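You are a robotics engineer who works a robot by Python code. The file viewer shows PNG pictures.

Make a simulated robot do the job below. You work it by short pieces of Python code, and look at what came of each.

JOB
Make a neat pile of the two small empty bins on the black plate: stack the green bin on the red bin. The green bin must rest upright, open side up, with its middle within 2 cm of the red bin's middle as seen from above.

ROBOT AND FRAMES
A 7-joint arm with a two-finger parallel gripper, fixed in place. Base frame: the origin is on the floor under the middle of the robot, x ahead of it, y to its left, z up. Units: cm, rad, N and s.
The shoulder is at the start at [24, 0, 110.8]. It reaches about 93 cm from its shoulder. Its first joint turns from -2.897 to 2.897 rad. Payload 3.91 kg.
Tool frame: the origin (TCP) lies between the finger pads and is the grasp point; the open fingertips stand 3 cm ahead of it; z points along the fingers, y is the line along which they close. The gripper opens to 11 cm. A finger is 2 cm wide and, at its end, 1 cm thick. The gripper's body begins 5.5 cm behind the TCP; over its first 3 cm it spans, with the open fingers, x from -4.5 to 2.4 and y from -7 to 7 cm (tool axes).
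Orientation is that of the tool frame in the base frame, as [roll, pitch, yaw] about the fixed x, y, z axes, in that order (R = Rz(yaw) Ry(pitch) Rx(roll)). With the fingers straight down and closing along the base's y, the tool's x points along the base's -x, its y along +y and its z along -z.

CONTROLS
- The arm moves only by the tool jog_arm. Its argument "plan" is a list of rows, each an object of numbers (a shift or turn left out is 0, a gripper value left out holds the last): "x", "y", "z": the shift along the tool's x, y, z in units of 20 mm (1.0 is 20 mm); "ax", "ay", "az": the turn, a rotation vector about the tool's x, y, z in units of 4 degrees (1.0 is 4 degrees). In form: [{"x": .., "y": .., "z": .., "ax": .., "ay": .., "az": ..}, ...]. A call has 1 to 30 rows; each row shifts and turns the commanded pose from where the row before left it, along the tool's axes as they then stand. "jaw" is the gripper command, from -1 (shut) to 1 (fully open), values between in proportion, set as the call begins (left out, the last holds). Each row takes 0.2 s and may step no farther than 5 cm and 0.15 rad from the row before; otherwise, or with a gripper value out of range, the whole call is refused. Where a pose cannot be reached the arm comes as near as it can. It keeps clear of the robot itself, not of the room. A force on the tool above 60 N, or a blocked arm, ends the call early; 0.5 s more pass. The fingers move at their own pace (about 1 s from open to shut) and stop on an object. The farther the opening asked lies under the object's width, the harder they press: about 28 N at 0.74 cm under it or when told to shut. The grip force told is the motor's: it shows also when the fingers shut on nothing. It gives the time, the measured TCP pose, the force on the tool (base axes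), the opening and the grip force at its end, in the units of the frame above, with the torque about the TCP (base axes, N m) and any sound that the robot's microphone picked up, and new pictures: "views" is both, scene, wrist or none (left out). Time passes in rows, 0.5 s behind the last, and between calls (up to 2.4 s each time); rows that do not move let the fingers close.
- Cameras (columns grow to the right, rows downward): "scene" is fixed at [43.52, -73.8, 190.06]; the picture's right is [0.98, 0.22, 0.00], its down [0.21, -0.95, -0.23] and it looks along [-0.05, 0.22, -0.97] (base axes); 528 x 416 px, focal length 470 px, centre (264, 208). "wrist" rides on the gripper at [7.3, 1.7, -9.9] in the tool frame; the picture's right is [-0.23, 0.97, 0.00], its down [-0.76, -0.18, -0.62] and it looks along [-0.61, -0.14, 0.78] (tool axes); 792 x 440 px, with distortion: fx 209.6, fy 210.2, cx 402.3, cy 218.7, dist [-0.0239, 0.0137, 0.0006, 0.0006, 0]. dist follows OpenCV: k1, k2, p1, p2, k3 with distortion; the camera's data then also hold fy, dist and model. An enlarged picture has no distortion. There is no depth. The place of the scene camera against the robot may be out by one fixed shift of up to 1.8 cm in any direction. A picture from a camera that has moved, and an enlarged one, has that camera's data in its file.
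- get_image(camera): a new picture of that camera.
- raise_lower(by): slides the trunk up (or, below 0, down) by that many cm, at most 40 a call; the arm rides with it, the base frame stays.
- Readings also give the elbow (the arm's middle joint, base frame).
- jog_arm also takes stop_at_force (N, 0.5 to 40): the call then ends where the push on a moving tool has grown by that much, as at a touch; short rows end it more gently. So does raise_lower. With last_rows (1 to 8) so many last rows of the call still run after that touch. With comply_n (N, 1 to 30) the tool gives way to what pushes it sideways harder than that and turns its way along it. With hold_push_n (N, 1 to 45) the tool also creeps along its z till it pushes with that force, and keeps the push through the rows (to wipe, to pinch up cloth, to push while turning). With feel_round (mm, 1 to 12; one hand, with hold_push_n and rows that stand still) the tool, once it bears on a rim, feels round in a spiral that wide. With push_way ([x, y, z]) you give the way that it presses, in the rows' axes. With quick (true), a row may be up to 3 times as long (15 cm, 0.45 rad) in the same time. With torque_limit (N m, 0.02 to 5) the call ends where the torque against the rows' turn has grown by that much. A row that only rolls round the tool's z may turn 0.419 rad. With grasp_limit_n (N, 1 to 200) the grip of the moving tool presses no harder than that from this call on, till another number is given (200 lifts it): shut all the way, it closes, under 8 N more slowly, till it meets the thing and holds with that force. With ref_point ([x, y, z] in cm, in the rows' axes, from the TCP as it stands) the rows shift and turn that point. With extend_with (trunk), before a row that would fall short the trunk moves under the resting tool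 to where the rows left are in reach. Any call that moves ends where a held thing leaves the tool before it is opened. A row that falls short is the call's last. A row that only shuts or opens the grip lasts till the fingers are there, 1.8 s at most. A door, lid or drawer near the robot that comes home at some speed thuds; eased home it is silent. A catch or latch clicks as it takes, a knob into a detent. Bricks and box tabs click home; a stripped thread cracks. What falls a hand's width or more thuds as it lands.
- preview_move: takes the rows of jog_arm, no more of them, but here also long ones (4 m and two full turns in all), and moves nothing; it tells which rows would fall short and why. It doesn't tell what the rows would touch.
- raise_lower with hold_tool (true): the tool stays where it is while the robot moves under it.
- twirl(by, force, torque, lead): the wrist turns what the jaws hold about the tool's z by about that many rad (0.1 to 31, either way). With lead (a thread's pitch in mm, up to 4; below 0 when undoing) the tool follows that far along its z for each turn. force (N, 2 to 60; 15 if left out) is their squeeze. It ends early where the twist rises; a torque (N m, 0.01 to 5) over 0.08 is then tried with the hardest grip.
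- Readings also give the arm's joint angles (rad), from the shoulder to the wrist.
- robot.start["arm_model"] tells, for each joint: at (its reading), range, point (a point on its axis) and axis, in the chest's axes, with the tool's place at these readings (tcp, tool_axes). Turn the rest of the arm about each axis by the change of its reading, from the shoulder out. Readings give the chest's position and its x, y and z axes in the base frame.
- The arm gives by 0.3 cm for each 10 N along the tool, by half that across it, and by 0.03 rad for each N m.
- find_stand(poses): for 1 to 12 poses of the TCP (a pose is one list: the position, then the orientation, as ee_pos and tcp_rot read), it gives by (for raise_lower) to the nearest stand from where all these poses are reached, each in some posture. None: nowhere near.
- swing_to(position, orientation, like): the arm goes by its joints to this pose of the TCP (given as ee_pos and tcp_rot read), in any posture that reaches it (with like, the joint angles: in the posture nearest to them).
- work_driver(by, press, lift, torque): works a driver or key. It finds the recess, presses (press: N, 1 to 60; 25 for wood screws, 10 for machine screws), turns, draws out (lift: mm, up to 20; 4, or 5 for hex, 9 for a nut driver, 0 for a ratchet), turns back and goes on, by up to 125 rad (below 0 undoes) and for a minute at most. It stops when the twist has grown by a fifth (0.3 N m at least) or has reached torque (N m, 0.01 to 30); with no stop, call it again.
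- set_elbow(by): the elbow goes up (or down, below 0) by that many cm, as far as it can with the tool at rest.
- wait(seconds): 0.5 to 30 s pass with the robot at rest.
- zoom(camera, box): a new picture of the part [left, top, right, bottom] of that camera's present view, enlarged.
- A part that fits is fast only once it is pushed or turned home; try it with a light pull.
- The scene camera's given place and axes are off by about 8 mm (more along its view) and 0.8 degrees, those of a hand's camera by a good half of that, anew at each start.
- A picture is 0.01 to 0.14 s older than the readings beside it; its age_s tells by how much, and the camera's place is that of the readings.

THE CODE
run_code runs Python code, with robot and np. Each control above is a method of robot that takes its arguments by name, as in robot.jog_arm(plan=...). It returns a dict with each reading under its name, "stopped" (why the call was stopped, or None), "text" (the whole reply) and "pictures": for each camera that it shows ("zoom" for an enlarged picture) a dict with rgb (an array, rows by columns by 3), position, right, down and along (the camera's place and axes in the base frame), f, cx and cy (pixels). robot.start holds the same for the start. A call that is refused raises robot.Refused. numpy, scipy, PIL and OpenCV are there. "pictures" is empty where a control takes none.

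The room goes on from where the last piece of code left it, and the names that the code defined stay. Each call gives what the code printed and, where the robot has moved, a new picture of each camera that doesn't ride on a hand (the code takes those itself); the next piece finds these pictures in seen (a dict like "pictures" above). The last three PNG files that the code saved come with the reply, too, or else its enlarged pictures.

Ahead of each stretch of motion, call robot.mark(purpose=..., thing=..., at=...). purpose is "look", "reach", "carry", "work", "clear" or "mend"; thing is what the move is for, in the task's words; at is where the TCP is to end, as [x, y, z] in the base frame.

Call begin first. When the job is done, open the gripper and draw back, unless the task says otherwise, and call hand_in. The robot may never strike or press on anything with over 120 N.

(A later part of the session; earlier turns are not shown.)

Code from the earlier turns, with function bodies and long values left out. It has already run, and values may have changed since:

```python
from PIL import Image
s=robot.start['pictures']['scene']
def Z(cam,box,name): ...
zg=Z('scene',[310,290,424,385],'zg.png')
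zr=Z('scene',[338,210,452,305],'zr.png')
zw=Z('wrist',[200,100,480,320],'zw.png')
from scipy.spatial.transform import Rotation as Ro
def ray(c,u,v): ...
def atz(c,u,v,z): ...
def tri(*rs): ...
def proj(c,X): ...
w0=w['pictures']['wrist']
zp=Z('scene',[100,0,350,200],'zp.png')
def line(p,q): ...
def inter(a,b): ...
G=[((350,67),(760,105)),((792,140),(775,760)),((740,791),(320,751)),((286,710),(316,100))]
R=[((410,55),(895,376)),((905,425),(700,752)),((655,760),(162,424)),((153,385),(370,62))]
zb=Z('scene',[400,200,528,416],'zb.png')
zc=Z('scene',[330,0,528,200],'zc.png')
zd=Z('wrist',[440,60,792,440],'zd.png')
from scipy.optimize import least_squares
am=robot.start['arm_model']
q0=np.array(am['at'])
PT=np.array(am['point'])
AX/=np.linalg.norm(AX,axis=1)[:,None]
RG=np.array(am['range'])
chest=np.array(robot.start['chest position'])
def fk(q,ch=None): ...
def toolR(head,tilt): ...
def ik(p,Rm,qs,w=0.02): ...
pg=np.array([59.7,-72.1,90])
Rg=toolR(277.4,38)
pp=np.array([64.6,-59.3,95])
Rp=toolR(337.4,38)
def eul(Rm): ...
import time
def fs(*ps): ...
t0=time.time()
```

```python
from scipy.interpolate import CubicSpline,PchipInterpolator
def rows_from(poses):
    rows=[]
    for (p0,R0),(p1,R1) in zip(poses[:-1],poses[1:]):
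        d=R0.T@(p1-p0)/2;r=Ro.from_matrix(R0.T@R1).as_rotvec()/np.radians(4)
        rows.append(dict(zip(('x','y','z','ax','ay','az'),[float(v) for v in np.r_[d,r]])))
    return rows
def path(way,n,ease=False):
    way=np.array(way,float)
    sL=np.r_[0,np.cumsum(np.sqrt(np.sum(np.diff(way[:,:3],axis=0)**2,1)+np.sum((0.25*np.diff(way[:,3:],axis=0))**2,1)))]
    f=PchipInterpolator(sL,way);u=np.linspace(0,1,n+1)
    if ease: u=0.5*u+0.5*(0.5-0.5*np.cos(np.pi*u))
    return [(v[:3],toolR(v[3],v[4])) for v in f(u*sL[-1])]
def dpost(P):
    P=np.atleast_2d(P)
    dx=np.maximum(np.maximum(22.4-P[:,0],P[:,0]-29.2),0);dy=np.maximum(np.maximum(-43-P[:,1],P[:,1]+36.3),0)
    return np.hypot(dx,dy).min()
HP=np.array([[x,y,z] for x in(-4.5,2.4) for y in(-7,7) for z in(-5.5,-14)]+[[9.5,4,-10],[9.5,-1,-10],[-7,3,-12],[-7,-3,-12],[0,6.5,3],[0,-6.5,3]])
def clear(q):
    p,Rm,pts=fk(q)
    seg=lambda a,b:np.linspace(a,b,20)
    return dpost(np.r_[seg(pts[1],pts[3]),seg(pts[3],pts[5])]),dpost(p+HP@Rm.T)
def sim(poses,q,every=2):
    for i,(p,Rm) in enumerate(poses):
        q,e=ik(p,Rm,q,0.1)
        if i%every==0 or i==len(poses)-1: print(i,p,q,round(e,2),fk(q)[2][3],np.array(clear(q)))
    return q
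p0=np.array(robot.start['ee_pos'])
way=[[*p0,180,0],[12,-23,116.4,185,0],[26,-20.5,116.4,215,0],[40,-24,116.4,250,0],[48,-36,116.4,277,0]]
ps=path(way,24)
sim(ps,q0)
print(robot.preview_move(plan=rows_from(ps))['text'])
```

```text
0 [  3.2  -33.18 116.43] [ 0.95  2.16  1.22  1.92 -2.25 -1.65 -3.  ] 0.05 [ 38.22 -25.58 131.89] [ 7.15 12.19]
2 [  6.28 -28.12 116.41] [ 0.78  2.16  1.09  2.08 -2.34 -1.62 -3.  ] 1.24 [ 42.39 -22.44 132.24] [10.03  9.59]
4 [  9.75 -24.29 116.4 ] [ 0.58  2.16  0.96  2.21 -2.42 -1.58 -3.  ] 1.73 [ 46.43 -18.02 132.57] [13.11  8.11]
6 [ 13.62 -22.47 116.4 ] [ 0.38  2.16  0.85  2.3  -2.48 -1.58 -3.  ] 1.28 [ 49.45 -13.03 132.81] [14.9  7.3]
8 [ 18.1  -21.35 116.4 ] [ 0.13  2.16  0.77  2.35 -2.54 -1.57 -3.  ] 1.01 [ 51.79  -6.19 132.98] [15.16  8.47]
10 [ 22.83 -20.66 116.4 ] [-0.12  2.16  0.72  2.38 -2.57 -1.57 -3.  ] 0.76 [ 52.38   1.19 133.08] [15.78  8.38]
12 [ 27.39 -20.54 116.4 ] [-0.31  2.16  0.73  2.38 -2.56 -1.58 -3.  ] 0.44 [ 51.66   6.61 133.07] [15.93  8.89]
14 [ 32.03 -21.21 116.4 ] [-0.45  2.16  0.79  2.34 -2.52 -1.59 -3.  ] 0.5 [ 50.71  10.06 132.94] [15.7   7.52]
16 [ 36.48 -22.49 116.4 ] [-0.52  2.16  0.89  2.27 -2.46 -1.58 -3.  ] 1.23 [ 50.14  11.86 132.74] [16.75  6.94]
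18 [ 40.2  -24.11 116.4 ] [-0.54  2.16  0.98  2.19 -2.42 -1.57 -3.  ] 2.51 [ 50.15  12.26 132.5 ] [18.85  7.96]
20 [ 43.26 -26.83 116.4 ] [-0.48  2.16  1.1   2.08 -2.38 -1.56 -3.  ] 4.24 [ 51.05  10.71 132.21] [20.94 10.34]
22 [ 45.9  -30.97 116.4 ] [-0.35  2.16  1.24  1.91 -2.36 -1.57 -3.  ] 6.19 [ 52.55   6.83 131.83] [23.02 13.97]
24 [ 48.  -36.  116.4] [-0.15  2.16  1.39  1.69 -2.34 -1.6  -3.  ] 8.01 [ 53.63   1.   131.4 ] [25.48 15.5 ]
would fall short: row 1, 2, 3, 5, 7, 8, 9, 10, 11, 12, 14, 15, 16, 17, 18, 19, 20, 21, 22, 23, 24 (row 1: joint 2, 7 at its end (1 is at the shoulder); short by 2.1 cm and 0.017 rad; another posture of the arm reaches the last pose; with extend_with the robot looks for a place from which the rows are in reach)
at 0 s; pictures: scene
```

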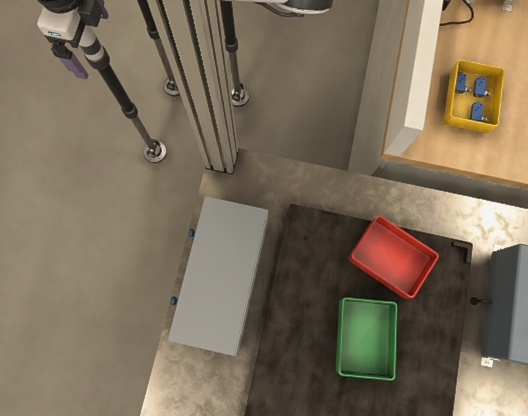

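```python
def pv(ps): return robot.preview_move(plan=rows_from(ps))['text']
R0=toolR(180,0)
for d,h in [((0,0,0),180),((0,0,0),175),((0,2,0),175),((2,0,0),175),((0,0,-2),175),((1,2,-1),175),((1,2,0),180),((1,2,1),175)]:
    print(d,h,pv([(p0,R0),(p0+d,toolR(h,0))])[:150])
for way in ([[*p0,180,0],[12,-23,116.4,170,0],[26,-20.5,116.4,150,0],[40,-24,116.4,120,0],[48,-36,116.4,90,0]],
            [[*p0,180,0],[12,-23,114,170,0],[26,-20.5,113,150,0],[40,-24,112,120,0],[48,-36,112,90,0]],
            [[*p0,180,0],[12,-23,116.4,175,0],[26,-20.5,116.4,190,0],[40,-24,116.4,210,0],[48,-36,116.4,230,0]]):
    ps=path(way,24)
    sim(ps,q0,4);print(pv(ps))
```

```text
(0, 0, 0) 180 every row is in reach
(0, 0, 0) 175 every row is in reach
(0, 2, 0) 175 every row is in reach
(2, 0, 0) 175 every row is in reach
(0, 0, -2) 175 every row is in reach
(1, 2, -1) 175 every row is in reach
(1, 2, 0) 180 would fall short: row 1 (row 1: joint 2, 7 at its end (1 is at the shoulder); short by 1.2 cm and 0.017 rad; another posture of the arm reaches the la
(1, 2, 1) 175 every row is in reach
0 [  3.2  -33.18 116.43] [ 0.95  2.16  1.22  1.92 -2.25 -1.65 -3.  ] 0.05 [ 38.22 -25.58 131.89] [ 7.15 12.19]
4 [  9.46 -24.49 116.4 ] [ 0.69  2.12  0.95  2.21 -2.37 -1.65 -2.99] 0.0 [ 45.02 -20.89 131.37] [13.06 10.21]
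8 [ 17.97 -21.38 116.4 ] [ 0.49  1.91  0.76  2.35 -2.41 -1.83 -2.79] 0.0 [ 51.97 -17.75 125.1 ] [15.33  7.25]
12 [ 27.71 -20.57 116.4 ] [ 0.23  1.73  0.67  2.37 -2.4  -2.01 -2.31] 0.0 [ 57.57 -10.17 119.33] [15.74  7.41]
16 [ 36.98 -22.66 116.4 ] [-0.08  1.75  0.78  2.26 -2.27 -2.01 -1.51] 0.0 [ 59.01   0.24 119.64] [15.7   7.66]
20 [ 43.55 -27.13 116.4 ] [-0.11  1.77  0.92  2.08 -2.11 -2.01 -0.92] 0.0 [ 58.89   0.96 120.05] [17.03  9.56]
24 [ 48.  -36.  116.4] [ 0.07  1.8   1.05  1.79 -1.94 -2.01 -0.43] 0.0 [ 58.33  -5.44 120.55] [18.8 11.8]
would fall short: row 3, 4, 5, 6, 7, 8, 9, 10, 11, 12, 13, 14, 15, 16, 17, 18, 19, 20, 21, 22, 23, 24 (row 3: the arm would meet the robot's body; short by 1.9 cm and 0.017 rad; another posture of the arm reaches the last pose; with extend_with the robot looks for a place from which the rows are in reach)
0 [  3.2  -33.18 116.43] [ 0.95  2.16  1.22  1.92 -2.25 -1.65 -3.  ] 0.05 [ 38.22 -25.58 131.89] [ 7.15 12.19]
4 [  9.36 -24.56 114.44] [ 0.68  2.12  0.99  2.25 -2.35 -1.6  -2.99] 0.0 [ 45.16 -20.85 131.27] [13.03 10.22]
8 [ 17.82 -21.41 113.49] [ 0.47  1.9   0.82  2.41 -2.36 -1.76 -2.78] 0.0 [ 52.52 -17.18 124.7 ] [15.36  7.27]
12 [ 27.61 -20.56 112.88] [ 0.26  1.64  0.71  2.46 -2.34 -2.01 -2.35] 0.0 [ 57.91 -11.25 115.95] [15.74  7.42]
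16 [ 36.91 -22.63 112.12] [-0.06  1.64  0.84  2.36 -2.18 -2.01 -1.56] 0.0 [ 59.8   -0.41 115.58] [15.69  7.65]
20 [ 43.53 -27.09 112.  ] [-0.1   1.66  0.96  2.17 -2.02 -2.01 -0.96] 0.0 [ 59.75   0.65 115.91] [17.02  9.55]
24 [ 48. -36. 112.] [ 0.07  1.68  1.07  1.87 -1.84 -2.01 -0.46] 0.0 [ 59.22  -5.61 116.43] [18.8 11.8]
would fall short: row 3, 4, 5, 6, 7, 8, 9, 10, 11, 12, 13, 14, 15, 16, 17, 18, 19, 20, 21, 22, 23, 24 (row 3: the arm would meet the robot's body; short by 1.9 cm and 0.017 rad; another posture of the arm reaches the last pose; with extend_with the robot looks for a place from which the rows are in reach)
0 [  3.2  -33.18 116.43] [ 0.95  2.16  1.22  1.92 -2.25 -1.65 -3.  ] 0.05 [ 38.22 -25.58 131.89] [ 7.15 12.19]
4 [  9.24 -24.67 116.4 ] [ 0.67  2.15  0.97  2.2  -2.38 -1.63 -3.  ] 0.0 [ 44.83 -20.27 132.17] [13.16 10.21]
8 [ 17.43 -21.49 116.4 ] [ 0.42  2.    0.78  2.34 -2.44 -1.74 -3.  ] 0.0 [ 51.9  -15.02 128.06] [15.48  7.75]
12 [ 27.1  -20.53 116.4 ] [ 0.13  1.83  0.7   2.38 -2.42 -1.9  -2.98] 0.0 [ 57.39  -6.75 122.73] [15.78  8.44]
16 [ 36.61 -22.53 116.4 ] [-0.07  1.75  0.78  2.27 -2.28 -2.01 -2.86] 0.0 [ 59.02   0.   119.62] [15.64  8.96]
20 [ 43.44 -26.98 116.4 ] [-0.11  1.77  0.92  2.09 -2.11 -2.01 -2.82] 0.0 [ 58.88   1.08 120.1 ] [17.02  7.78]
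24 [ 48.  -36.  116.4] [ 0.05  1.83  1.08  1.79 -1.96 -1.97 -2.86] 0.0 [ 58.09  -4.77 121.69] [18.8   9.63]
would fall short: row 3, 4, 5, 6, 7, 8, 9, 10, 11, 12 (row 3: the arm would meet the robot's body; short by 1.7 cm and 0.017 rad; another posture of the arm reaches the last pose; with extend_with the robot looks for a place from which the rows are in reach)
at 0 s; pictures: scene
```

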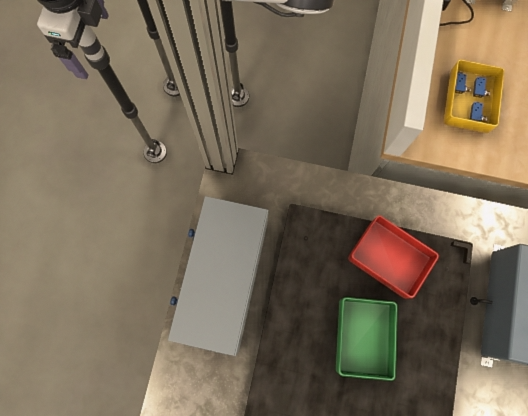

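```python
import re
def probe(x,z,h,tilt=0,y0=-34):
    ps=path([[*p0,180,0],[x,y0,z,h,tilt]],12)
    ys=np.arange(1,19)*1.0+y0
    ps+= [(np.array([x,y,z]),toolR(h,tilt)) for y in ys]
    t=pv(ps)
    m=re.search(r'\(row (\d+): ([^;]*);',t)
    if not m: return 'free'
    k=int(m.group(1))
    return (k, float(ys[k-13]) if k>12 else None, m.group(2)[:32])
for z in (116.4,124,132,140):
    for x in (4,10,16,22,28,34):
        print(z,x,probe(x,z,175))
```

```text
116.4 4 (18, -28.0, 'joint 2, 7 at its end (1 is at t')
116.4 10 (19, -27.0, "the arm would meet the robot's b")
116.4 16 (20, -26.0, "the arm would meet the robot's b")
116.4 22 (20, -26.0, "the arm would meet the robot's b")
116.4 28 (24, -22.0, "the arm would meet the robot's b")
116.4 34 free
124 4 (17, -29.0, 'joint 2, 7 at its end (1 is at t')
124 10 (17, -29.0, "the arm would meet the robot's b")
124 16 (17, -29.0, "the arm would meet the robot's b")
124 22 (17, -29.0, "the arm would meet the robot's b")
124 28 (20, -26.0, "the arm would meet the robot's b")
124 34 (22, -24.0, "the arm would meet the robot's b")
132 4 (11, None, 'joint 2, 6 at its end (1 is at t')
132 10 (11, None, 'joint 2, 6 at its end (1 is at t')
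132 16 (11, None, 'joint 2, 6 at its end (1 is at t')
132 22 (11, None, 'joint 2, 6 at its end (1 is at t')
132 28 (11, None, 'joint 2, 6 at its end (1 is at t')
132 34 (11, None, 'joint 2, 6 at its end (1 is at t')
140 4 (7, None, 'joint 2, 6 at its end (1 is at t')
140 10 (7, None, 'joint 2, 6 at its end (1 is at t')
140 16 (7, None, 'joint 2, 6 at its end (1 is at t')
140 22 (7, None, 'joint 2, 6 at its end (1 is at t')
140 28 (8, None, 'joint 2, 6 at its end (1 is at t')
140 34 (8, None, 'joint 2, 6 at its end (1 is at t')
at 0 s; pictures: scene
```

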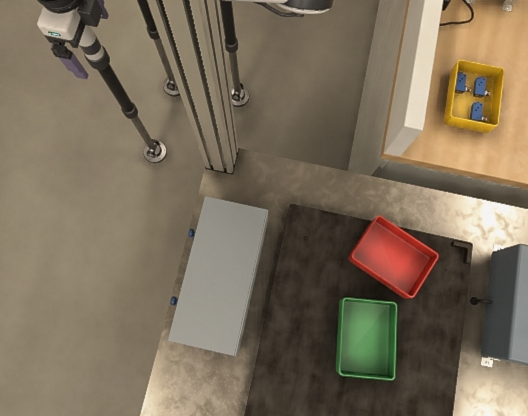

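```python
for h in (175,135,90):
  for z in (116.4,110,104,98,92):
    print(h,z,[ (lambda r: r if r=='free' else (r[1],r[2][:9]))(probe(x,z,h)) for x in (10,16,22,25,28,34)])
try: print(robot.preview_move(plan=[{'x':0}],jaw=-0.5)['text'])
except Exception as e: print(e)
```

```text
175 116.4 [(-27.0, 'the arm w'), (-26.0, 'the arm w'), (-26.0, 'the arm w'), (-25.0, 'the arm w'), (-22.0, 'the arm w'), 'free']
175 110 [(-27.0, 'the arm w'), (-26.0, 'the arm w'), (-26.0, 'the arm w'), (-25.0, 'the arm w'), (-22.0, 'the arm w'), 'free']
175 104 [(-27.0, 'the arm w'), (-24.0, 'the arm w'), (-23.0, 'joint 4 a'), (-23.0, 'joint 4 a'), (-23.0, 'joint 4 a'), (-21.0, 'joint 4 a')]
175 98 [(-27.0, 'the arm w'), (-24.0, 'joint 4, '), (-25.0, 'joint 4 a'), (-25.0, 'joint 4 a'), (-25.0, 'joint 4 a'), (-23.0, 'joint 4 a')]
175 92 [(-29.0, 'joint 2, '), (-25.0, 'joint 4, '), (-26.0, 'joint 4 a'), (-26.0, 'joint 4 a'), (-26.0, 'joint 4 a'), (-25.0, 'joint 4 a')]
135 116.4 [(-29.0, 'the arm w'), (-28.0, 'the arm w'), (-26.0, 'the arm w'), (-25.0, 'the arm w'), (-22.0, 'the arm w'), 'free']
135 110 [(-29.0, 'the arm w'), (-28.0, 'the arm w'), (-26.0, 'the arm w'), (-25.0, 'the arm w'), (-22.0, 'the arm w'), 'free']
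135 104 [(-29.0, 'the arm w'), (-28.0, 'the arm w'), (-23.0, 'joint 4 a'), (-23.0, 'joint 4 a'), (-23.0, 'joint 4 a'), (-21.0, 'joint 4 a')]
135 98 [(-29.0, 'the arm w'), (-28.0, 'the arm w'), (-25.0, 'joint 4 a'), (-25.0, 'joint 4 a'), (-25.0, 'joint 4 a'), (-23.0, 'joint 4 a')]
135 92 [(-29.0, 'the arm w'), (-28.0, 'the arm w'), (-26.0, 'joint 4 a'), (-26.0, 'joint 4 a'), (-26.0, 'joint 4 a'), (-25.0, 'joint 4 a')]
90 116.4 [(-28.0, 'the arm w'), (-26.0, 'the arm w'), (-26.0, 'the arm w'), (-25.0, 'the arm w'), (-22.0, 'the arm w'), 'free']
90 110 [(-28.0, 'the arm w'), (-25.0, 'the arm w'), (-26.0, 'the arm w'), (-25.0, 'the arm w'), (-22.0, 'the arm w'), 'free']
90 104 [(-28.0, 'the arm w'), (-22.0, 'the arm w'), (-23.0, 'joint 4 a'), (-23.0, 'joint 4 a'), (-22.0, 'joint 4 a'), (-20.0, 'joint 4 a')]
90 98 [(-28.0, 'the arm w'), (-24.0, 'joint 4 a'), (-25.0, 'joint 4 a'), (-25.0, 'joint 4 a'), (-25.0, 'joint 4 a'), (-23.0, 'joint 4 a')]
90 92 [(-28.0, 'the arm w'), (-25.0, 'joint 4 a'), (-26.0, 'joint 4 a'), (-26.0, 'joint 4 a'), (-26.0, 'joint 4 a'), (-25.0, 'joint 4 a')]
every row is in reach
at 0 s; pictures: scene
```

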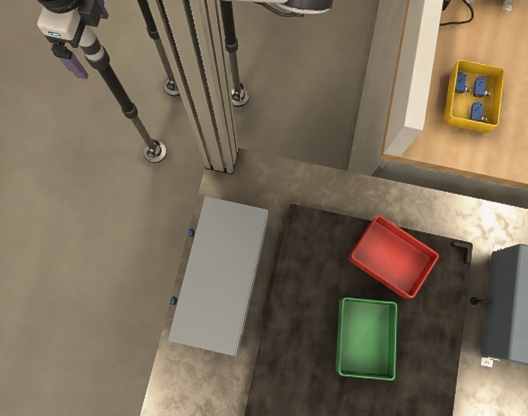

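```python
def atx(c,u,v,x):
    p,d=ray(c,u,v); return p+d*(x-p[0])/d[0]
print('post NW edge',atx(zw,1068/2,402/2,22.5),atx(zw,1077/2,625/2,22.5),'NE',atx(zw,1092/2,620/2,29.2),'SW',atx(zw,940/2,645/2,22.5))
for x in (61,62,63,64): print('bench edge',atx(zd,1500/2,426/2,x),'upstand top',atx(zd,1540/2,476/2,x))
print(proj(s,w0['position']))
way=[[*p0,180,0],[9.5,-29.2,108.5,174,0],[16,-26,104.3,172,0],[22,-24.6,103.5,172,0],[29,-24.2,104,170,0],[36,-24.5,105.5,162,0],[44,-29,108,140,0],[51,-41,110,112,-6]]
ps=path(way,28)
sim(ps,q0,2)
print(robot.preview_move(plan=rows_from(ps))['text'])
print(robot.preview_move(plan=rows_from(ps),jaw=-0.3)['text'])
ze=Z('wrist',[640,180,792,300],'ze.png')
```

```text
post NW edge [ 22.5  -36.22  85.39] [ 22.5  -36.23 102.59] NE [ 29.2  -36.61  96.42] SW [ 22.5  -42.35 102.51]
bench edge [61.   70.22 86.58] upstand top [61.   65.54 93.02]
bench edge [62.   71.78 85.97] upstand top [62.   67.03 92.51]
bench edge [63.   73.34 85.36] upstand top [63.   68.51 92.  ]
bench edge [64.   74.89 84.74] upstand top [64.   70.   91.48]
[[ 25.89 -20.1 ]]
0 [  3.2  -33.18 116.43] [ 0.95  2.16  1.22  1.92 -2.25 -1.65 -3.  ] 0.05 [ 38.22 -25.58 131.89] [ 7.15 12.19]
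2 [  5.66 -31.48 112.63] [ 0.86  2.1   1.21  2.07 -2.21 -1.6  -2.99] 0.0 [ 41.15 -25.16 130.14] [ 7.7  10.02]
4 [  8.56 -29.73 109.37] [ 0.77  2.04  1.2   2.21 -2.17 -1.56 -2.97] 0.0 [ 44.26 -24.15 128.33] [8.65 7.73]
6 [ 11.88 -27.86 106.49] [ 0.66  1.98  1.19  2.34 -2.12 -1.54 -2.95] 0.0 [ 47.62 -22.36 126.4 ] [9.95 6.06]
8 [ 15.76 -26.08 104.36] [ 0.52  1.92  1.17  2.46 -2.09 -1.54 -2.9 ] 0.0 [ 51.29 -19.37 124.27] [11.31  4.13]
10 [ 20.29 -24.85 103.58] [ 0.35  1.84  1.14  2.53 -2.08 -1.58 -2.81] 0.0 [ 54.97 -14.82 121.9 ] [11.65  3.89]
12 [ 25.03 -24.35 103.62] [ 0.19  1.77  1.1   2.55 -2.07 -1.66 -2.66] 0.0 [ 57.73  -9.65 119.3 ] [11.95  4.36]
14 [ 29.75 -24.2  104.1 ] [ 0.05  1.69  1.08  2.53 -2.05 -1.75 -2.47] 0.0 [ 59.28  -4.86 116.72] [12.11  5.65]
16 [ 34.35 -24.38 105.07] [-0.05  1.62  1.05  2.47 -2.02 -1.84 -2.23] 0.0 [ 59.91  -1.33 114.45] [12.99  5.89]
18 [ 38.35 -25.08 106.17] [-0.09  1.58  1.03  2.39 -1.99 -1.93 -1.98] 0.0 [ 60.06   0.3  112.8 ] [14.47  7.09]
20 [ 41.91 -27.21 107.33] [-0.07  1.55  1.02  2.27 -1.93 -1.99 -1.69] 0.0 [ 60.1   -0.31 111.91] [15.63  8.24]
22 [ 44.8  -29.79 108.24] [-0.05  1.57  1.04  2.15 -1.88 -2.01 -1.42] 0.0 [ 60.05  -1.26 112.55] [16.89  9.56]
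24 [ 47.27 -32.88 108.96] [-0.    1.59  1.06  2.03 -1.81 -2.01 -1.18] 0.0 [ 59.91  -2.95 113.19] [18.2  10.98]
26 [ 49.38 -36.64 109.57] [ 0.06  1.6   1.08  1.9  -1.73 -1.99 -0.95] 0.0 [ 59.61  -5.27 113.62] [19.6  12.52]
28 [ 51. -41. 110.] [ 0.14  1.62  1.1   1.77 -1.65 -1.95 -0.74] 0.0 [ 59.06  -7.95 114.12] [20.99 13.87]
would fall short: row 9, 10, 11, 12, 13, 14, 15, 16, 17, 18, 19, 20, 21, 22, 23 (row 9: the arm would meet the robot's body; short by 0.4 cm and 0.0 rad; another posture of the arm reaches the last pose; with extend_with the robot looks for a place from which the rows are in reach)
would fall short: row 9, 10, 11, 12, 13, 14, 15, 16, 17, 18, 19, 20, 21, 22, 23 (row 9: the arm would meet the robot's body; short by 0.4 cm and 0.0 rad; another posture of the arm reaches the last pose; with extend_with the robot looks for a place from which the rows are in reach)
ze.png {'position': array([ -4.23, -31.42, 126.48]), 'right': array([ 0.23,  0.97, -0.  ]), 'down': array([ 0.76, -0.18,  0.62]), 'along': array([ 0.61, -0.14, -0.78]), 'f': 768.4, 'cx': -715.2, 'cy': 142.8, 'age_s': 0.045} (441, 792, 3)
at 0 s; pictures: scene, ze.png
```

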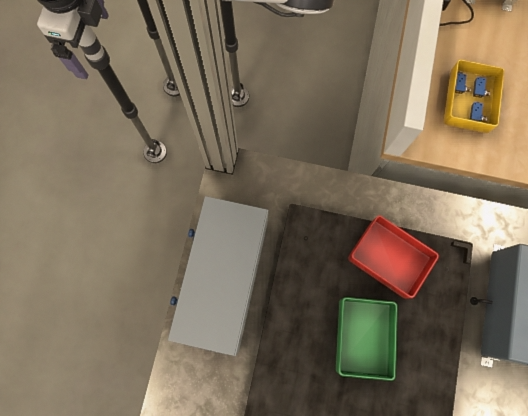

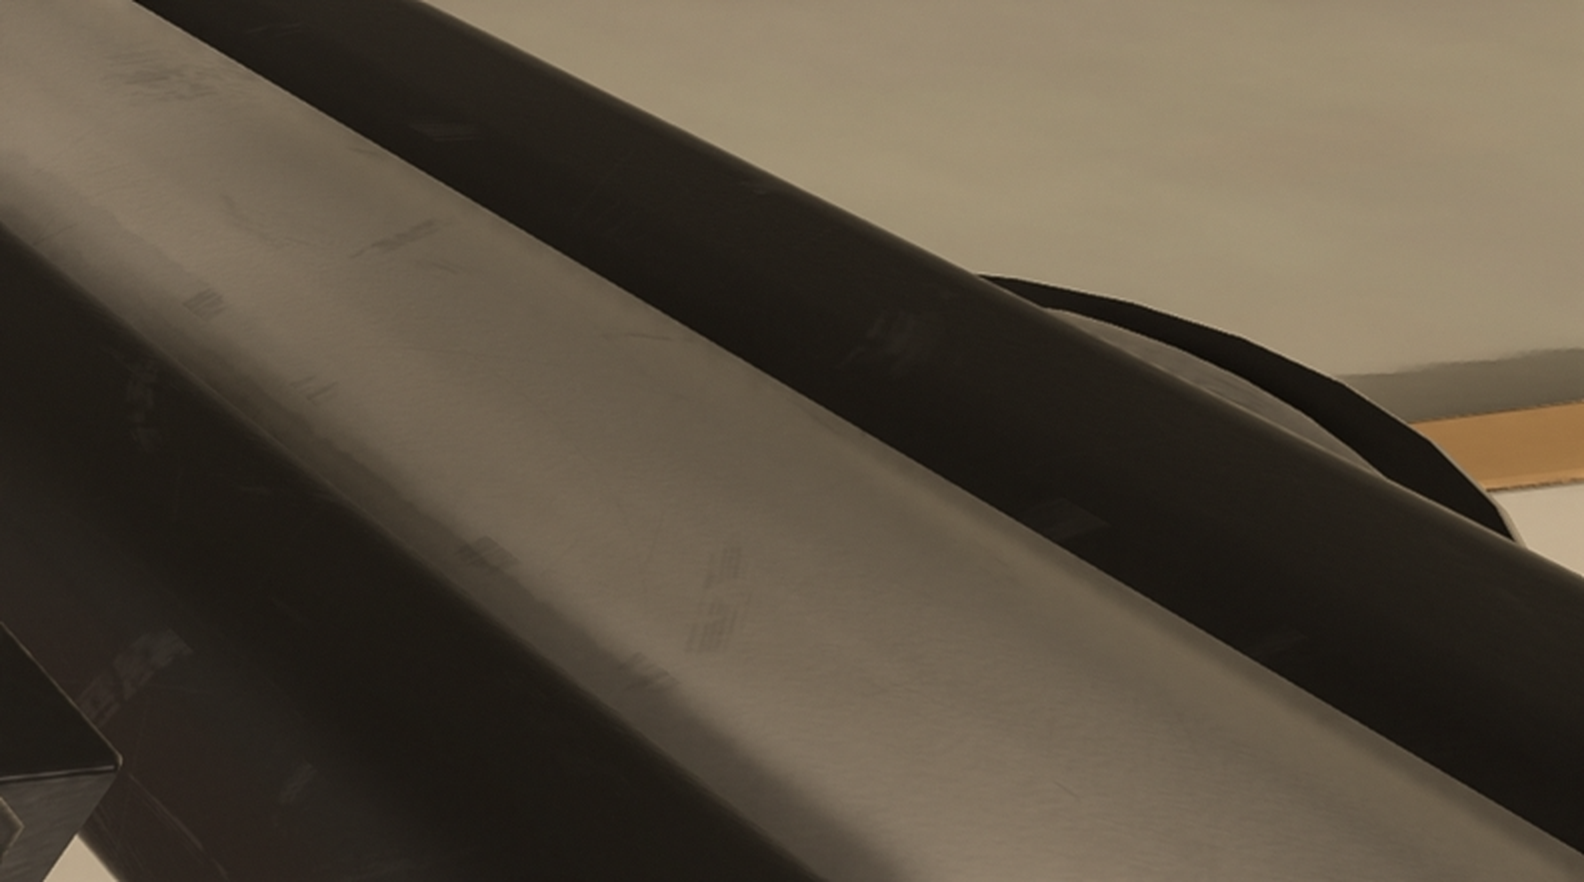

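```python
def hclear(ps): return min(dpost(p+HP@Rm.T) for p,Rm in ps)
for z in (104,102,100):
  for y in (-24.8,-25.5,-26.2):
    out=[]
    for h in (172,178,184):
        way=[[*p0,180,0],[9.5,-29.6,z+4.5,175,0],[16,y-1.3,z+.6,h,0],[22,y,z,h,0],[29,y,z+.3,h,0],[36,y,z+2,166,0],[44,-29.5,108,140,0],[51,-41,110,112,-6]]
        ps=path(way,28)
        out.append((h,round(hclear(ps),1),pv(ps).replace('would fall short: ','')[:110]))
    print(z,y)
    for o in out: print('   ',o)
```

```text
104 -24.8
    (172, np.float64(3.4), "row 10 (row 10: the arm would meet the robot's body; short by 2.5 cm and 0.0 rad; another posture of the arm r")
    (178, np.float64(3.7), 'every row is in reach')
    (184, np.float64(3.8), 'every row is in reach')
104 -25.5
    (172, np.float64(2.7), 'every row is in reach')
    (178, np.float64(3.0), 'every row is in reach')
    (184, np.float64(3.2), 'every row is in reach')
104 -26.2
    (172, np.float64(2.0), 'every row is in reach')
    (178, np.float64(2.3), 'every row is in reach')
    (184, np.float64(2.5), 'every row is in reach')
102 -24.8
    (172, np.float64(3.5), "row 10 (row 10: the arm would meet the robot's body; short by 1.9 cm and 0.0 rad; another posture of the arm r")
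    (178, np.float64(3.6), 'every row is in reach')
    (184, np.float64(3.9), 'every row is in reach')
102 -25.5
    (172, np.float64(2.8), 'every row is in reach')
    (178, np.float64(2.9), 'every row is in reach')
    (184, np.float64(3.3), 'every row is in reach')
102 -26.2
    (172, np.float64(2.2), 'every row is in reach')
    (178, np.float64(2.2), 'every row is in reach')
    (184, np.float64(2.6), 'every row is in reach')
100 -24.8
    (172, np.float64(3.5), "row 10, 11, 12 (row 10: the arm would meet the robot's body; short by 0.9 cm and 0.0 rad; another posture of t")
    (178, np.float64(3.6), 'row 11 (row 11: joint 4 at its end (1 is at the shoulder); short by 1.0 cm and 0.0 rad; another posture of the')
    (184, np.float64(3.8), 'row 11 (row 11: joint 4 at its end (1 is at the shoulder); short by 1.6 cm and 0.0 rad; another posture of the')
100 -25.5
    (172, np.float64(2.8), 'every row is in reach')
    (178, np.float64(3.0), 'every row is in reach')
    (184, np.float64(3.1), 'every row is in reach')
100 -26.2
    (172, np.float64(2.1), 'every row is in reach')
    (178, np.float64(2.3), 'every row is in reach')
    (184, np.float64(2.4), 'every row is in reach')
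at 0 s; pictures: scene
```

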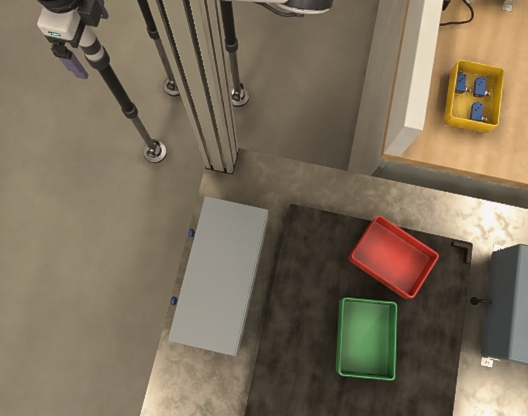

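```python
way=[[*p0,180,0],[9.5,-29.6,108.5,175,0],[16,-26.3,104.6,180,0],[22,-25,104,181,0],[29,-25,104.5,180,0],[36,-25,107,166,0],[44,-29.5,110,140,-3],[51,-41,110,112,-10]]
ps=path(way,24)
print(pv(ps),hclear(ps))
k=9
print(ps[k][0])
assert pv(ps[:k+1]).startswith('every')
robot.mark(purpose='reach',thing='green bin',at=[59.4,-70.0,90.0])
r=robot.jog_arm(plan=rows_from(ps[:k+1]),jaw=-0.25,views='wrist')
cmd=ps[k]
print(r['text'])
w1=r['pictures']['wrist'];r1=r
Image.fromarray(w1['rgb']).save('w1.png')
```

```text
every row is in reach 3.460965016813925
[ 21.97 -25.   104.  ]
time_s: 2.3
ee_pos: [22.01, -24.96, 103.88]
tcp_rot: [-3.141, -0.005, -3.129]
wrist_force: [-0.4, -0.2, -0.3]
torque: [0.02, -0.02, -0.01]
finger_gap: 4.16
finger_force: 0.1
joint angles: [0.255, 1.894, 1.131, 2.527, -2.108, -1.539, -2.859]
elbow: [55.89, -11.78, 123.56]
joints allow a turn about the tool's z of: [6.109, -0.175]
trunk travel left (down, up): [-62.3, 5.9]
chest position: [13.93, 0.04, 110.76]
chest axes: [[1.0, 0.0, 0.0002], [0.0, 1.0, 0.0002], [-0.0002, -0.0002, 1.0]]
at 2 s; pictures: scene, w1.png
```

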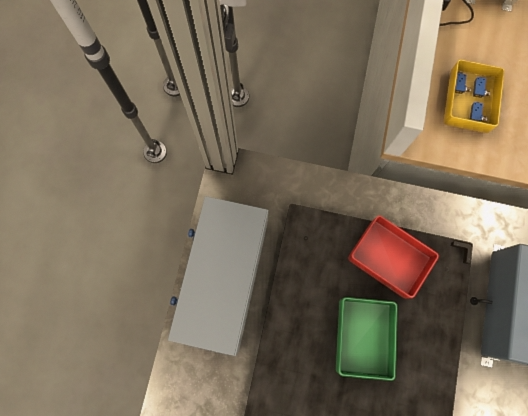

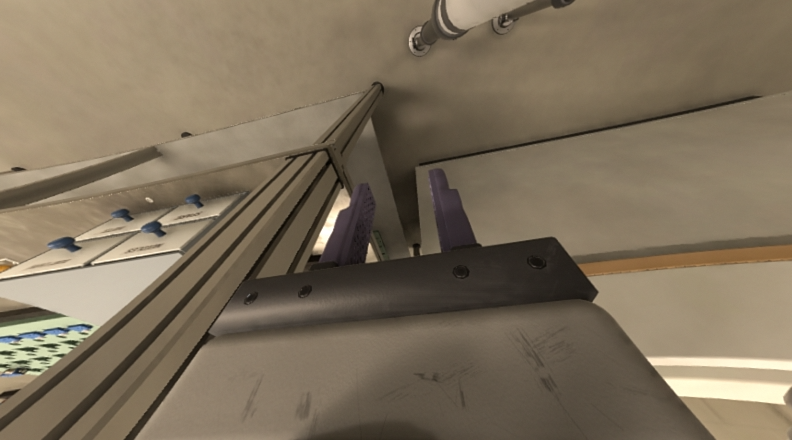

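```python
print('bench',atx(w1,700,265,63),'upstand',atx(w1,700,360,63),atx(w1,700,368,68))
def eclear(q):
    p,Rm,pts=fk(q)
    Rr=np.eye(3)
    for i in range(3): Rr=Rr@Ro.from_rotvec(AX[i]*(q[i]-q0[i])).as_matrix()
    a=Rr@AX[3];u=np.cross(a,[0,1,0.]);u/=np.linalg.norm(u);v=np.cross(a,u)
    th=np.linspace(0,6.28,40)[:,None]
    P=np.vstack([pts[3]+sg*8*a+6.5*(np.cos(th)*u+np.sin(th)*v) for sg in(-1,1)])
    return np.linalg.norm(np.c_[np.maximum(62.5-P[:,0],0),np.maximum(-31-P[:,1],0),np.maximum(P[:,2]-101.5,0)],axis=1).min()
def sim(poses,q,every=2):
    for i,(p,Rm) in enumerate(poses):
        q,e=ik(p,Rm,q,0.1)
        if i%every==0 or i==len(poses)-1: print(i,p,q,round(e,2),fk(q)[2][3],np.array(clear(q)),round(eclear(q),1))
    return q
q=np.array(r['joint angles'])
way=[[22,-25,104,181,0],[29,-25,105,180,0],[36,-25,109,168,0],[44,-29.5,112,140,0],[53,-43,110,112,-8],[56.5,-54,106,100,-18]]
ps=path(way,20)
sim(ps,q);print(pv(ps),hclear(ps))
```

```text
bench [63.   30.6  84.63] upstand [ 63.    14.75 100.92] [ 68.    17.58 100.67]
0 [ 22. -25. 104.] [ 0.26  1.9   1.13  2.52 -2.11 -1.54 -2.86] 0.0 [ 55.6  -11.63 123.78] [11.31  4.38] 13.2
2 [ 27.86 -25.   104.74] [ 0.08  1.81  1.1   2.51 -2.09 -1.64 -2.67] 0.0 [ 58.19  -5.78 120.84] [11.3   4.29] 9.7
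4 [ 32.9  -25.   107.03] [-0.03  1.74  1.03  2.44 -2.1  -1.77 -2.42] 0.0 [ 59.19  -1.79 118.68] [11.89  4.59] 7.3
6 [ 37.33 -25.17 109.62] [-0.08  1.68  0.97  2.34 -2.09 -1.9  -2.12] 0.0 [ 59.62  -0.01 116.75] [13.79  6.39] 5.3
8 [ 41.36 -27.31 111.45] [-0.05  1.64  0.95  2.21 -2.03 -2.01 -1.76] 0.0 [ 59.81  -1.02 115.33] [15.12  7.76] 3.8
10 [ 44.9  -30.33 111.98] [-0.03  1.67  1.    2.07 -1.95 -2.01 -1.4 ] 0.0 [ 59.69  -1.68 116.06] [16.78  9.49] 4.6
12 [ 48.19 -34.32 111.56] [ 0.02  1.66  1.05  1.94 -1.83 -2.   -1.11] 0.0 [ 59.58  -3.78 115.64] [18.75 11.67] 4.3
14 [ 51.12 -39.11 110.77] [ 0.09  1.65  1.1   1.8  -1.7  -1.95 -0.85] 0.0 [ 59.27  -6.29 115.24] [21.04 14.02] 4.0
16 [ 53.4  -43.94 109.78] [ 0.16  1.64  1.14  1.67 -1.6  -1.87 -0.63] 0.0 [ 58.76  -8.86 114.86] [23.1  16.06] 3.7
18 [ 55.18 -48.85 108.17] [ 0.23  1.62  1.17  1.55 -1.51 -1.77 -0.45] 0.0 [ 58.11 -11.37 114.03] [24.86 17.98] 3.1
20 [ 56.5 -54.  106. ] [ 0.31  1.59  1.2   1.42 -1.43 -1.64 -0.31] 0.0 [ 57.23 -13.97 112.73] [26.42 20.09] 2.1
every row is in reach 4.266889390283076
at 2 s; pictures: scene
```

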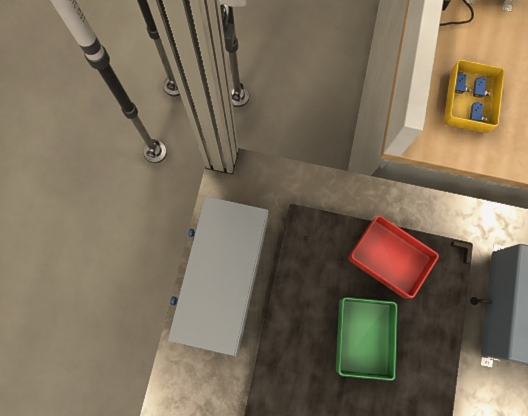

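```python
k=15
r=robot.jog_arm(plan=rows_from([cmd]+ps[1:k+1]),views='wrist')
cmd=ps[k];print(cmd[0],eul(cmd[1]))
print(r['text'])
w2=r['pictures']['wrist'];r2=r
Image.fromarray(w2['rgb']).resize((1584,880),Image.LANCZOS).save('w2.png')
```

```text
[ 52.35 -41.56 110.3 ] [-3.14  0.12  1.99]
time_s: 5.8
ee_pos: [52.35, -41.49, 110.36]
tcp_rot: [-3.14, 0.121, 1.992]
wrist_force: [-0.6, -0.7, -0.3]
torque: [-0.02, 0.01, -0.03]
finger_gap: 4.16
finger_force: 0.2
joint angles: [0.047, 1.834, 1.274, 1.744, -1.812, -1.714, -0.703]
elbow: [58.37, -5.01, 121.25]
joints allow a turn about the tool's z of: [3.665, -2.269]
trunk travel left (down, up): [-62.3, 5.9]
chest position: [13.95, 0.08, 110.74]
chest axes: [[1.0, 0.0, 0.0], [0.0, 1.0, -0.0002], [0.0, 0.0002, 1.0]]
at 6 s; pictures: scene, w2.png
```

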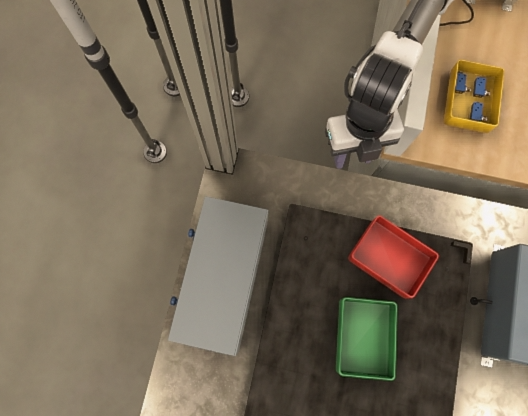

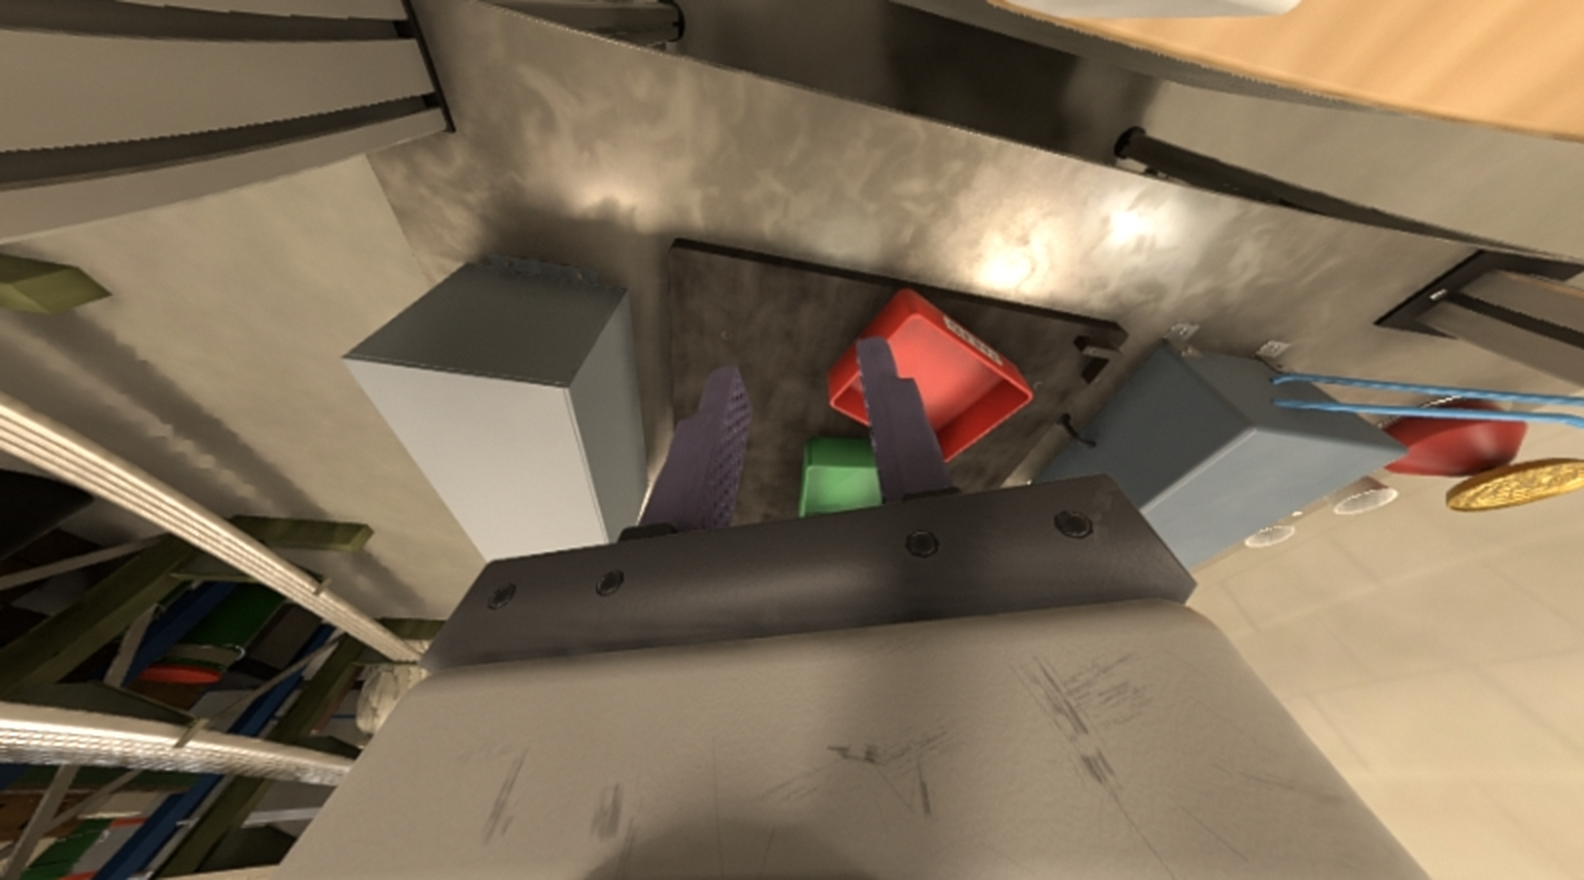

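```python
z2=Z('wrist',[385,135,535,265],'z2.png')
zh=Z('scene',[310,80,430,180],'zh.png')
print(proj(zh,w2['position'])*2)
```

```text
z2.png {'position': array([ 50.3 , -33.04, 119.28]), 'right': array([0.98, 0.19, 0.03]), 'down': array([ 0.12, -0.69,  0.71]), 'along': array([ 0.15, -0.69, -0.7 ]), 'f': 706.7, 'cx': 199.5, 'cy': 284.1, 'age_s': 0.025} (441, 792, 3)
zh.png {'position': array([ 43.52, -73.8 , 190.06]), 'right': array([0.98, 0.22, 0.  ]), 'down': array([ 0.21, -0.95, -0.23]), 'along': array([-0.05,  0.22, -0.97]), 'f': 1956.9, 'cx': -177.0, 'cy': 532.5, 'age_s': 0.062} (416, 528, 3)
[[427.58   7.24]]
at 6 s; pictures: z2.png, zh.png
```

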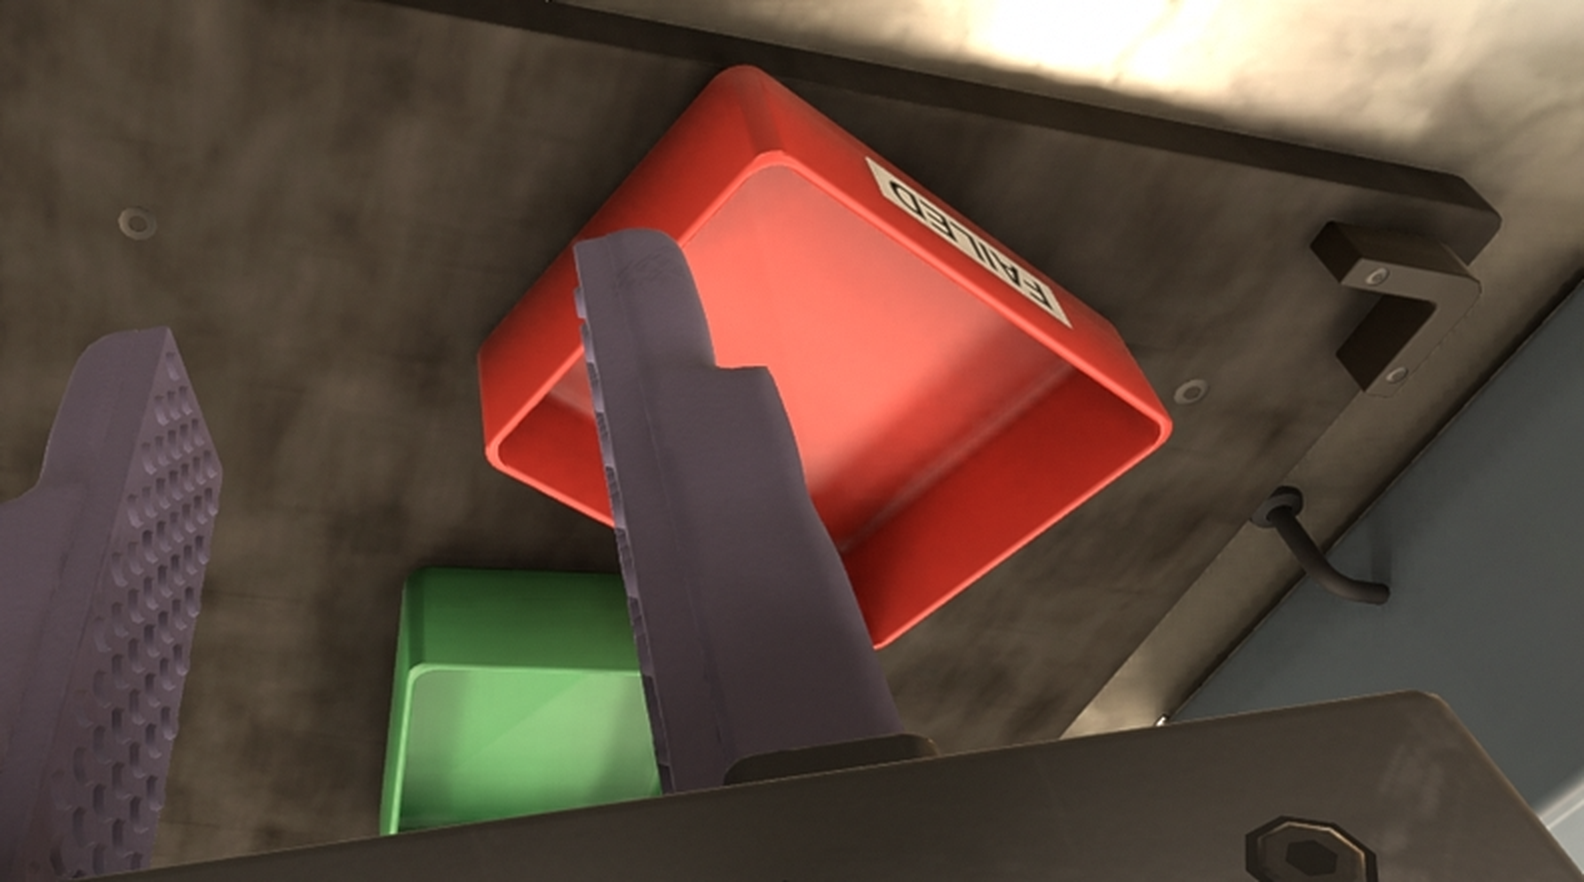

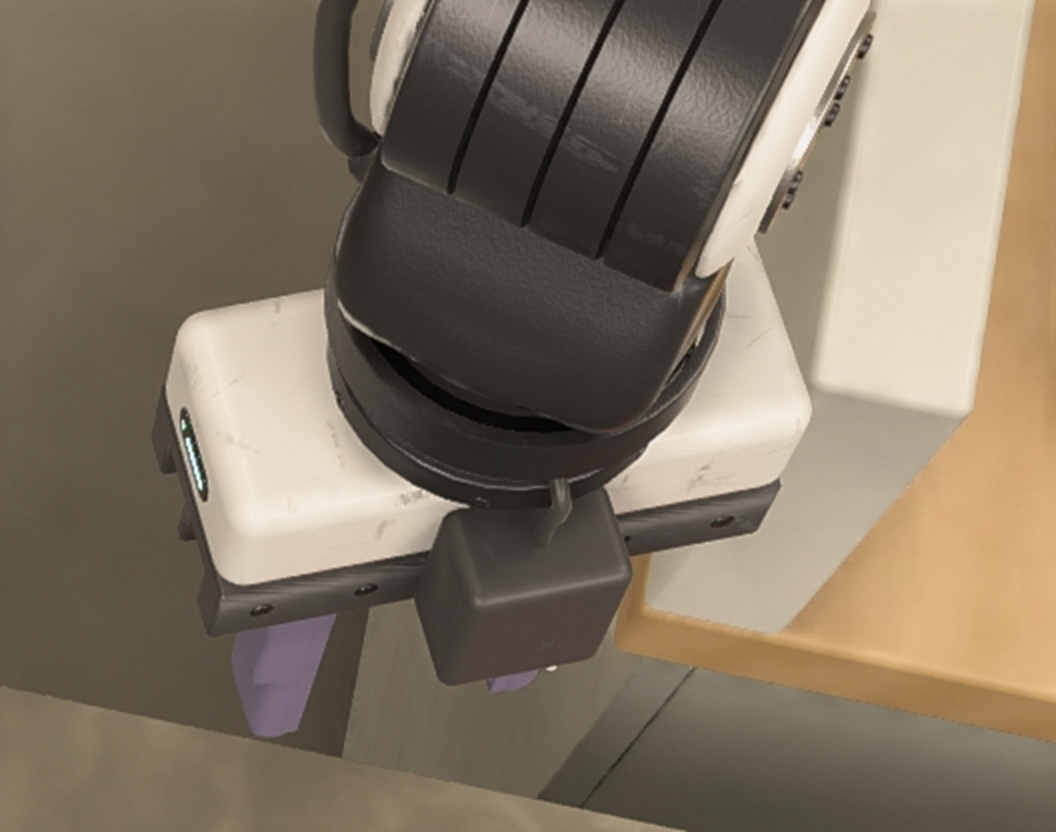

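```python
from scipy.ndimage import map_coordinates,gaussian_filter
def refine(c,a,b,n=12,win=1.6):
    # a,b in 2x picture coords; returns edge points in 1x coords (pixel centres at +0.5)
    im=gaussian_filter(c['rgb'].astype(float),(0.6,0.6,0))
    a=np.array(a)/2;b=np.array(b)/2;d=(b-a)/np.linalg.norm(b-a);nn=np.array([-d[1],d[0]])
    out=[];ts=np.arange(-win,win+.01,.1)
    for p in np.linspace(a,b,n):
        def prof(o):
            Q=p+(ts+o)[:,None,None]*nn+np.linspace(-2,2,5)[None,:,None]*d-0.5
            return np.stack([map_coordinates(im[...,k],[Q[...,1],Q[...,0]],order=1,mode='nearest').mean(1) for k in range(3)],1)
        g=np.linalg.norm(prof(.6)-prof(-.6),axis=1);out.append(p+ts[g.argmax()]*nn)
    return np.array(out)
# bin frame: u along the long axis (theta), v to its left. sides: '+u','-u','+v','-v'; level: 'to' top outer,'ti' top inner,'bo' bottom outer
def edge3(T,dims,side,lev):
    W,Lg,H,t=dims;w=W/2;l=Lg/2
    if lev=='ti': w-=t;l-=t
    z=0 if lev[0]=='t' else -H
    sg=1 if side[0]=='+' else -1
    P=np.array([[sg*l,-w,z],[sg*l,w,z]]) if side[1]=='u' else np.array([[-l,sg*w,z],[l,sg*w,z]])
    return P@T[1].T+T[0]
def corr(c,e):
    B=np.c_[c['right'],c['down'],c['along']]
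    U,_,Vt=np.linalg.svd(B);B=U@Vt
    B2=B@Ro.from_rotvec(e[3:]).as_matrix()
    d=dict(c);d.update(position=c['position']+B@e[:3],right=B2[:,0],down=B2[:,1],along=B2[:,2]);return d
def edres(c,E,pts):
    n=np.cross(E[0]-c['position'],E[1]-c['position']);n=np.array([n@c['right'],n@c['down'],n@c['along']])
    return (np.c_[pts[:,0]-c['cx'],pts[:,1]-c['cy'],np.full(len(pts),c['f'])]@n)/np.hypot(n[0],n[1])
OBS=[]
def add(cam,c,b,side,lev,a,bb,win=1.6): OBS.append((cam,c,b,side,lev,refine(c,a,bb,win=win)))
add('s',zg,'g','+u','to',(360,68),(750,104));add('s',zg,'g','-v','to',(792,150),(775,750));add('s',zg,'g','-u','to',(730,790),(330,752))
add('s',zg,'g','+v','to',(287,700),(316,110));add('s',zg,'g','+v','bo',(286,115),(255,680));add('s',zg,'g','-v','ti',(780,150),(764,750));add('s',zg,'g','+v','ti',(298,700),(327,110))
add('s',zr,'r','-v','to',(420,61),(885,370));add('s',zr,'r','-u','to',(900,433),(705,744));add('s',zr,'r','+v','to',(645,753),(172,431));add('s',zr,'r','+u','ti',(170,383),(372,78))
add('s',zr,'r','+v','bo',(140,452),(590,761));add('s',zr,'r','+v','ti',(645,739),(182,424));add('s',zr,'r','-v','ti',(415,71),(880,379))
add('w',z2,'r','+u','bo',(705,88),(590,218));add('w',z2,'r','+u','bo',(565,250),(490,335));add('w',z2,'r','-v','bo',(775,78),(1100,313))
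add('w',z2,'r','-v','ti',(800,173),(1145,414));add('w',z2,'r','+u','ti',(750,176),(690,240));add('w',z2,'r','+u','ti',(575,364),(508,437))
add('w',z2,'r','-u','to',(1155,448),(895,639));add('w',z2,'r','+v','to',(505,474),(605,523));add('w',z2,'r','-u','ti',(1148,443),(885,634))
add('w',z2,'g','+u','bo',(432,568),(610,574),2.5);add('w',z2,'g','+u','ti',(435,670),(630,672));add('w',z2,'g','+v','bo',(404,590),(381,825));add('w',z2,'g','+v','ti',(412,690),(399,825))
PTS=[[('s',zb,(200,147)),('w',z2,(138,223))],[('s',zr,(981,518)),('w',z2,(1191,391))]]
def Rz(a): return Ro.from_euler('z',a).as_matrix()
def unpack(x):
    dims=x[:4];zt=x[4]
    T={'g':(np.array([x[5],x[6],zt]),Rz(x[7])),'r':(np.array([x[8],x[9],zt]),Rz(x[10]))}
    return dims,T,{'s':x[11:17],'w':x[17:23]}
def resid(x,verbose=False):
    dims,T,ce=unpack(x);out=[]
    for cam,c,b,side,lev,pts in OBS:
        e=edres(corr(c,ce[cam]),edge3(T[b],dims,side,lev),pts);out.append(e/1.2)
        if verbose: print(cam,b,side,lev,round(e.mean(),2),round(e.std(),2))
    for P in PTS:
        A=[atz(corr(c,ce[cam]),u[0]/2,u[1]/2,x[4]-dims[2]) for cam,c,u in P]
        out.append((np.array(A)-np.mean(A,0))[:,:2].ravel()/0.04)
        if verbose: print(np.array(A))
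    out+= [x[11:14]/[.9,.9,1.2],x[14:17]/0.009,x[17:20]/0.3,x[20:23]/0.005]
    return np.concatenate(out)
x=np.r_[11.2,15.4,5,.28,90.5,65.3,-72.8,np.radians(97.4),68,-54.9,np.radians(157.4),np.zeros(12)]
def solve(verbose=True):
    global x
    o=least_squares(resid,x,loss='soft_l1');x=o.x
    if verbose: resid(x,True)
    sd=np.sqrt(np.diag(np.linalg.inv(o.jac.T@o.jac)))
    print('dims',x[:4],'rim z',x[4].round(2),'g',x[5:7],np.degrees(x[7]).round(2),'r',x[8:10],np.degrees(x[10]).round(2))
    print('scene',x[11:14],np.degrees(x[14:17]),'wrist',x[17:20],np.degrees(x[20:23]));print('sd',sd[:11])
solve()
```

```text
s g +u to 0.04 0.15
s g -v to 0.1 0.28
s g -u to -0.12 0.18
s g +v to 0.53 0.16
s g +v bo -0.33 0.25
s g -v ti -0.24 0.23
s g +v ti 0.01 0.19
s r -v to 0.25 0.28
s r -u to 0.29 0.09
s r +v to 0.24 0.08
s r +u ti -0.07 0.34
s r +v bo 0.13 0.08
s r +v ti -0.18 0.23
s r -v ti -0.13 0.08
w r +u bo -0.13 0.05
w r +u bo -0.05 0.09
w r -v bo 0.29 0.04
w r -v ti -0.36 0.58
w r +u ti 0.24 0.44
w r +u ti -0.19 0.17
w r -u to -0.48 0.17
w r +v to -0.47 0.09
w r -u ti 0.17 0.31
w g +u bo -0.7 0.16
w g +u ti 1.29 0.72
w g +v bo 0.05 0.31
w g +v ti -0.1 0.4
[[ 48.14 -54.53  86.19]
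 [ 48.18 -54.34  86.19]]
[[ 79.69 -54.56  86.19]
 [ 79.59 -54.31  86.19]]
dims [11.2  15.32  4.27  0.23] rim z 90.46 g [ 64.35 -72.74] 97.28 r [ 67.13 -54.95] 157.36
scene [-1.56  0.24  0.78] [0.2  0.56 0.02] wrist [ 0.09  0.02 -0.04] [-0.25 -0.14 -0.53]
sd [0.22 0.3  0.09 0.01 0.69 0.47 0.79 0.01 0.47 0.49 0.01]
at 6 s; pictures: none, as the robot has not moved
```

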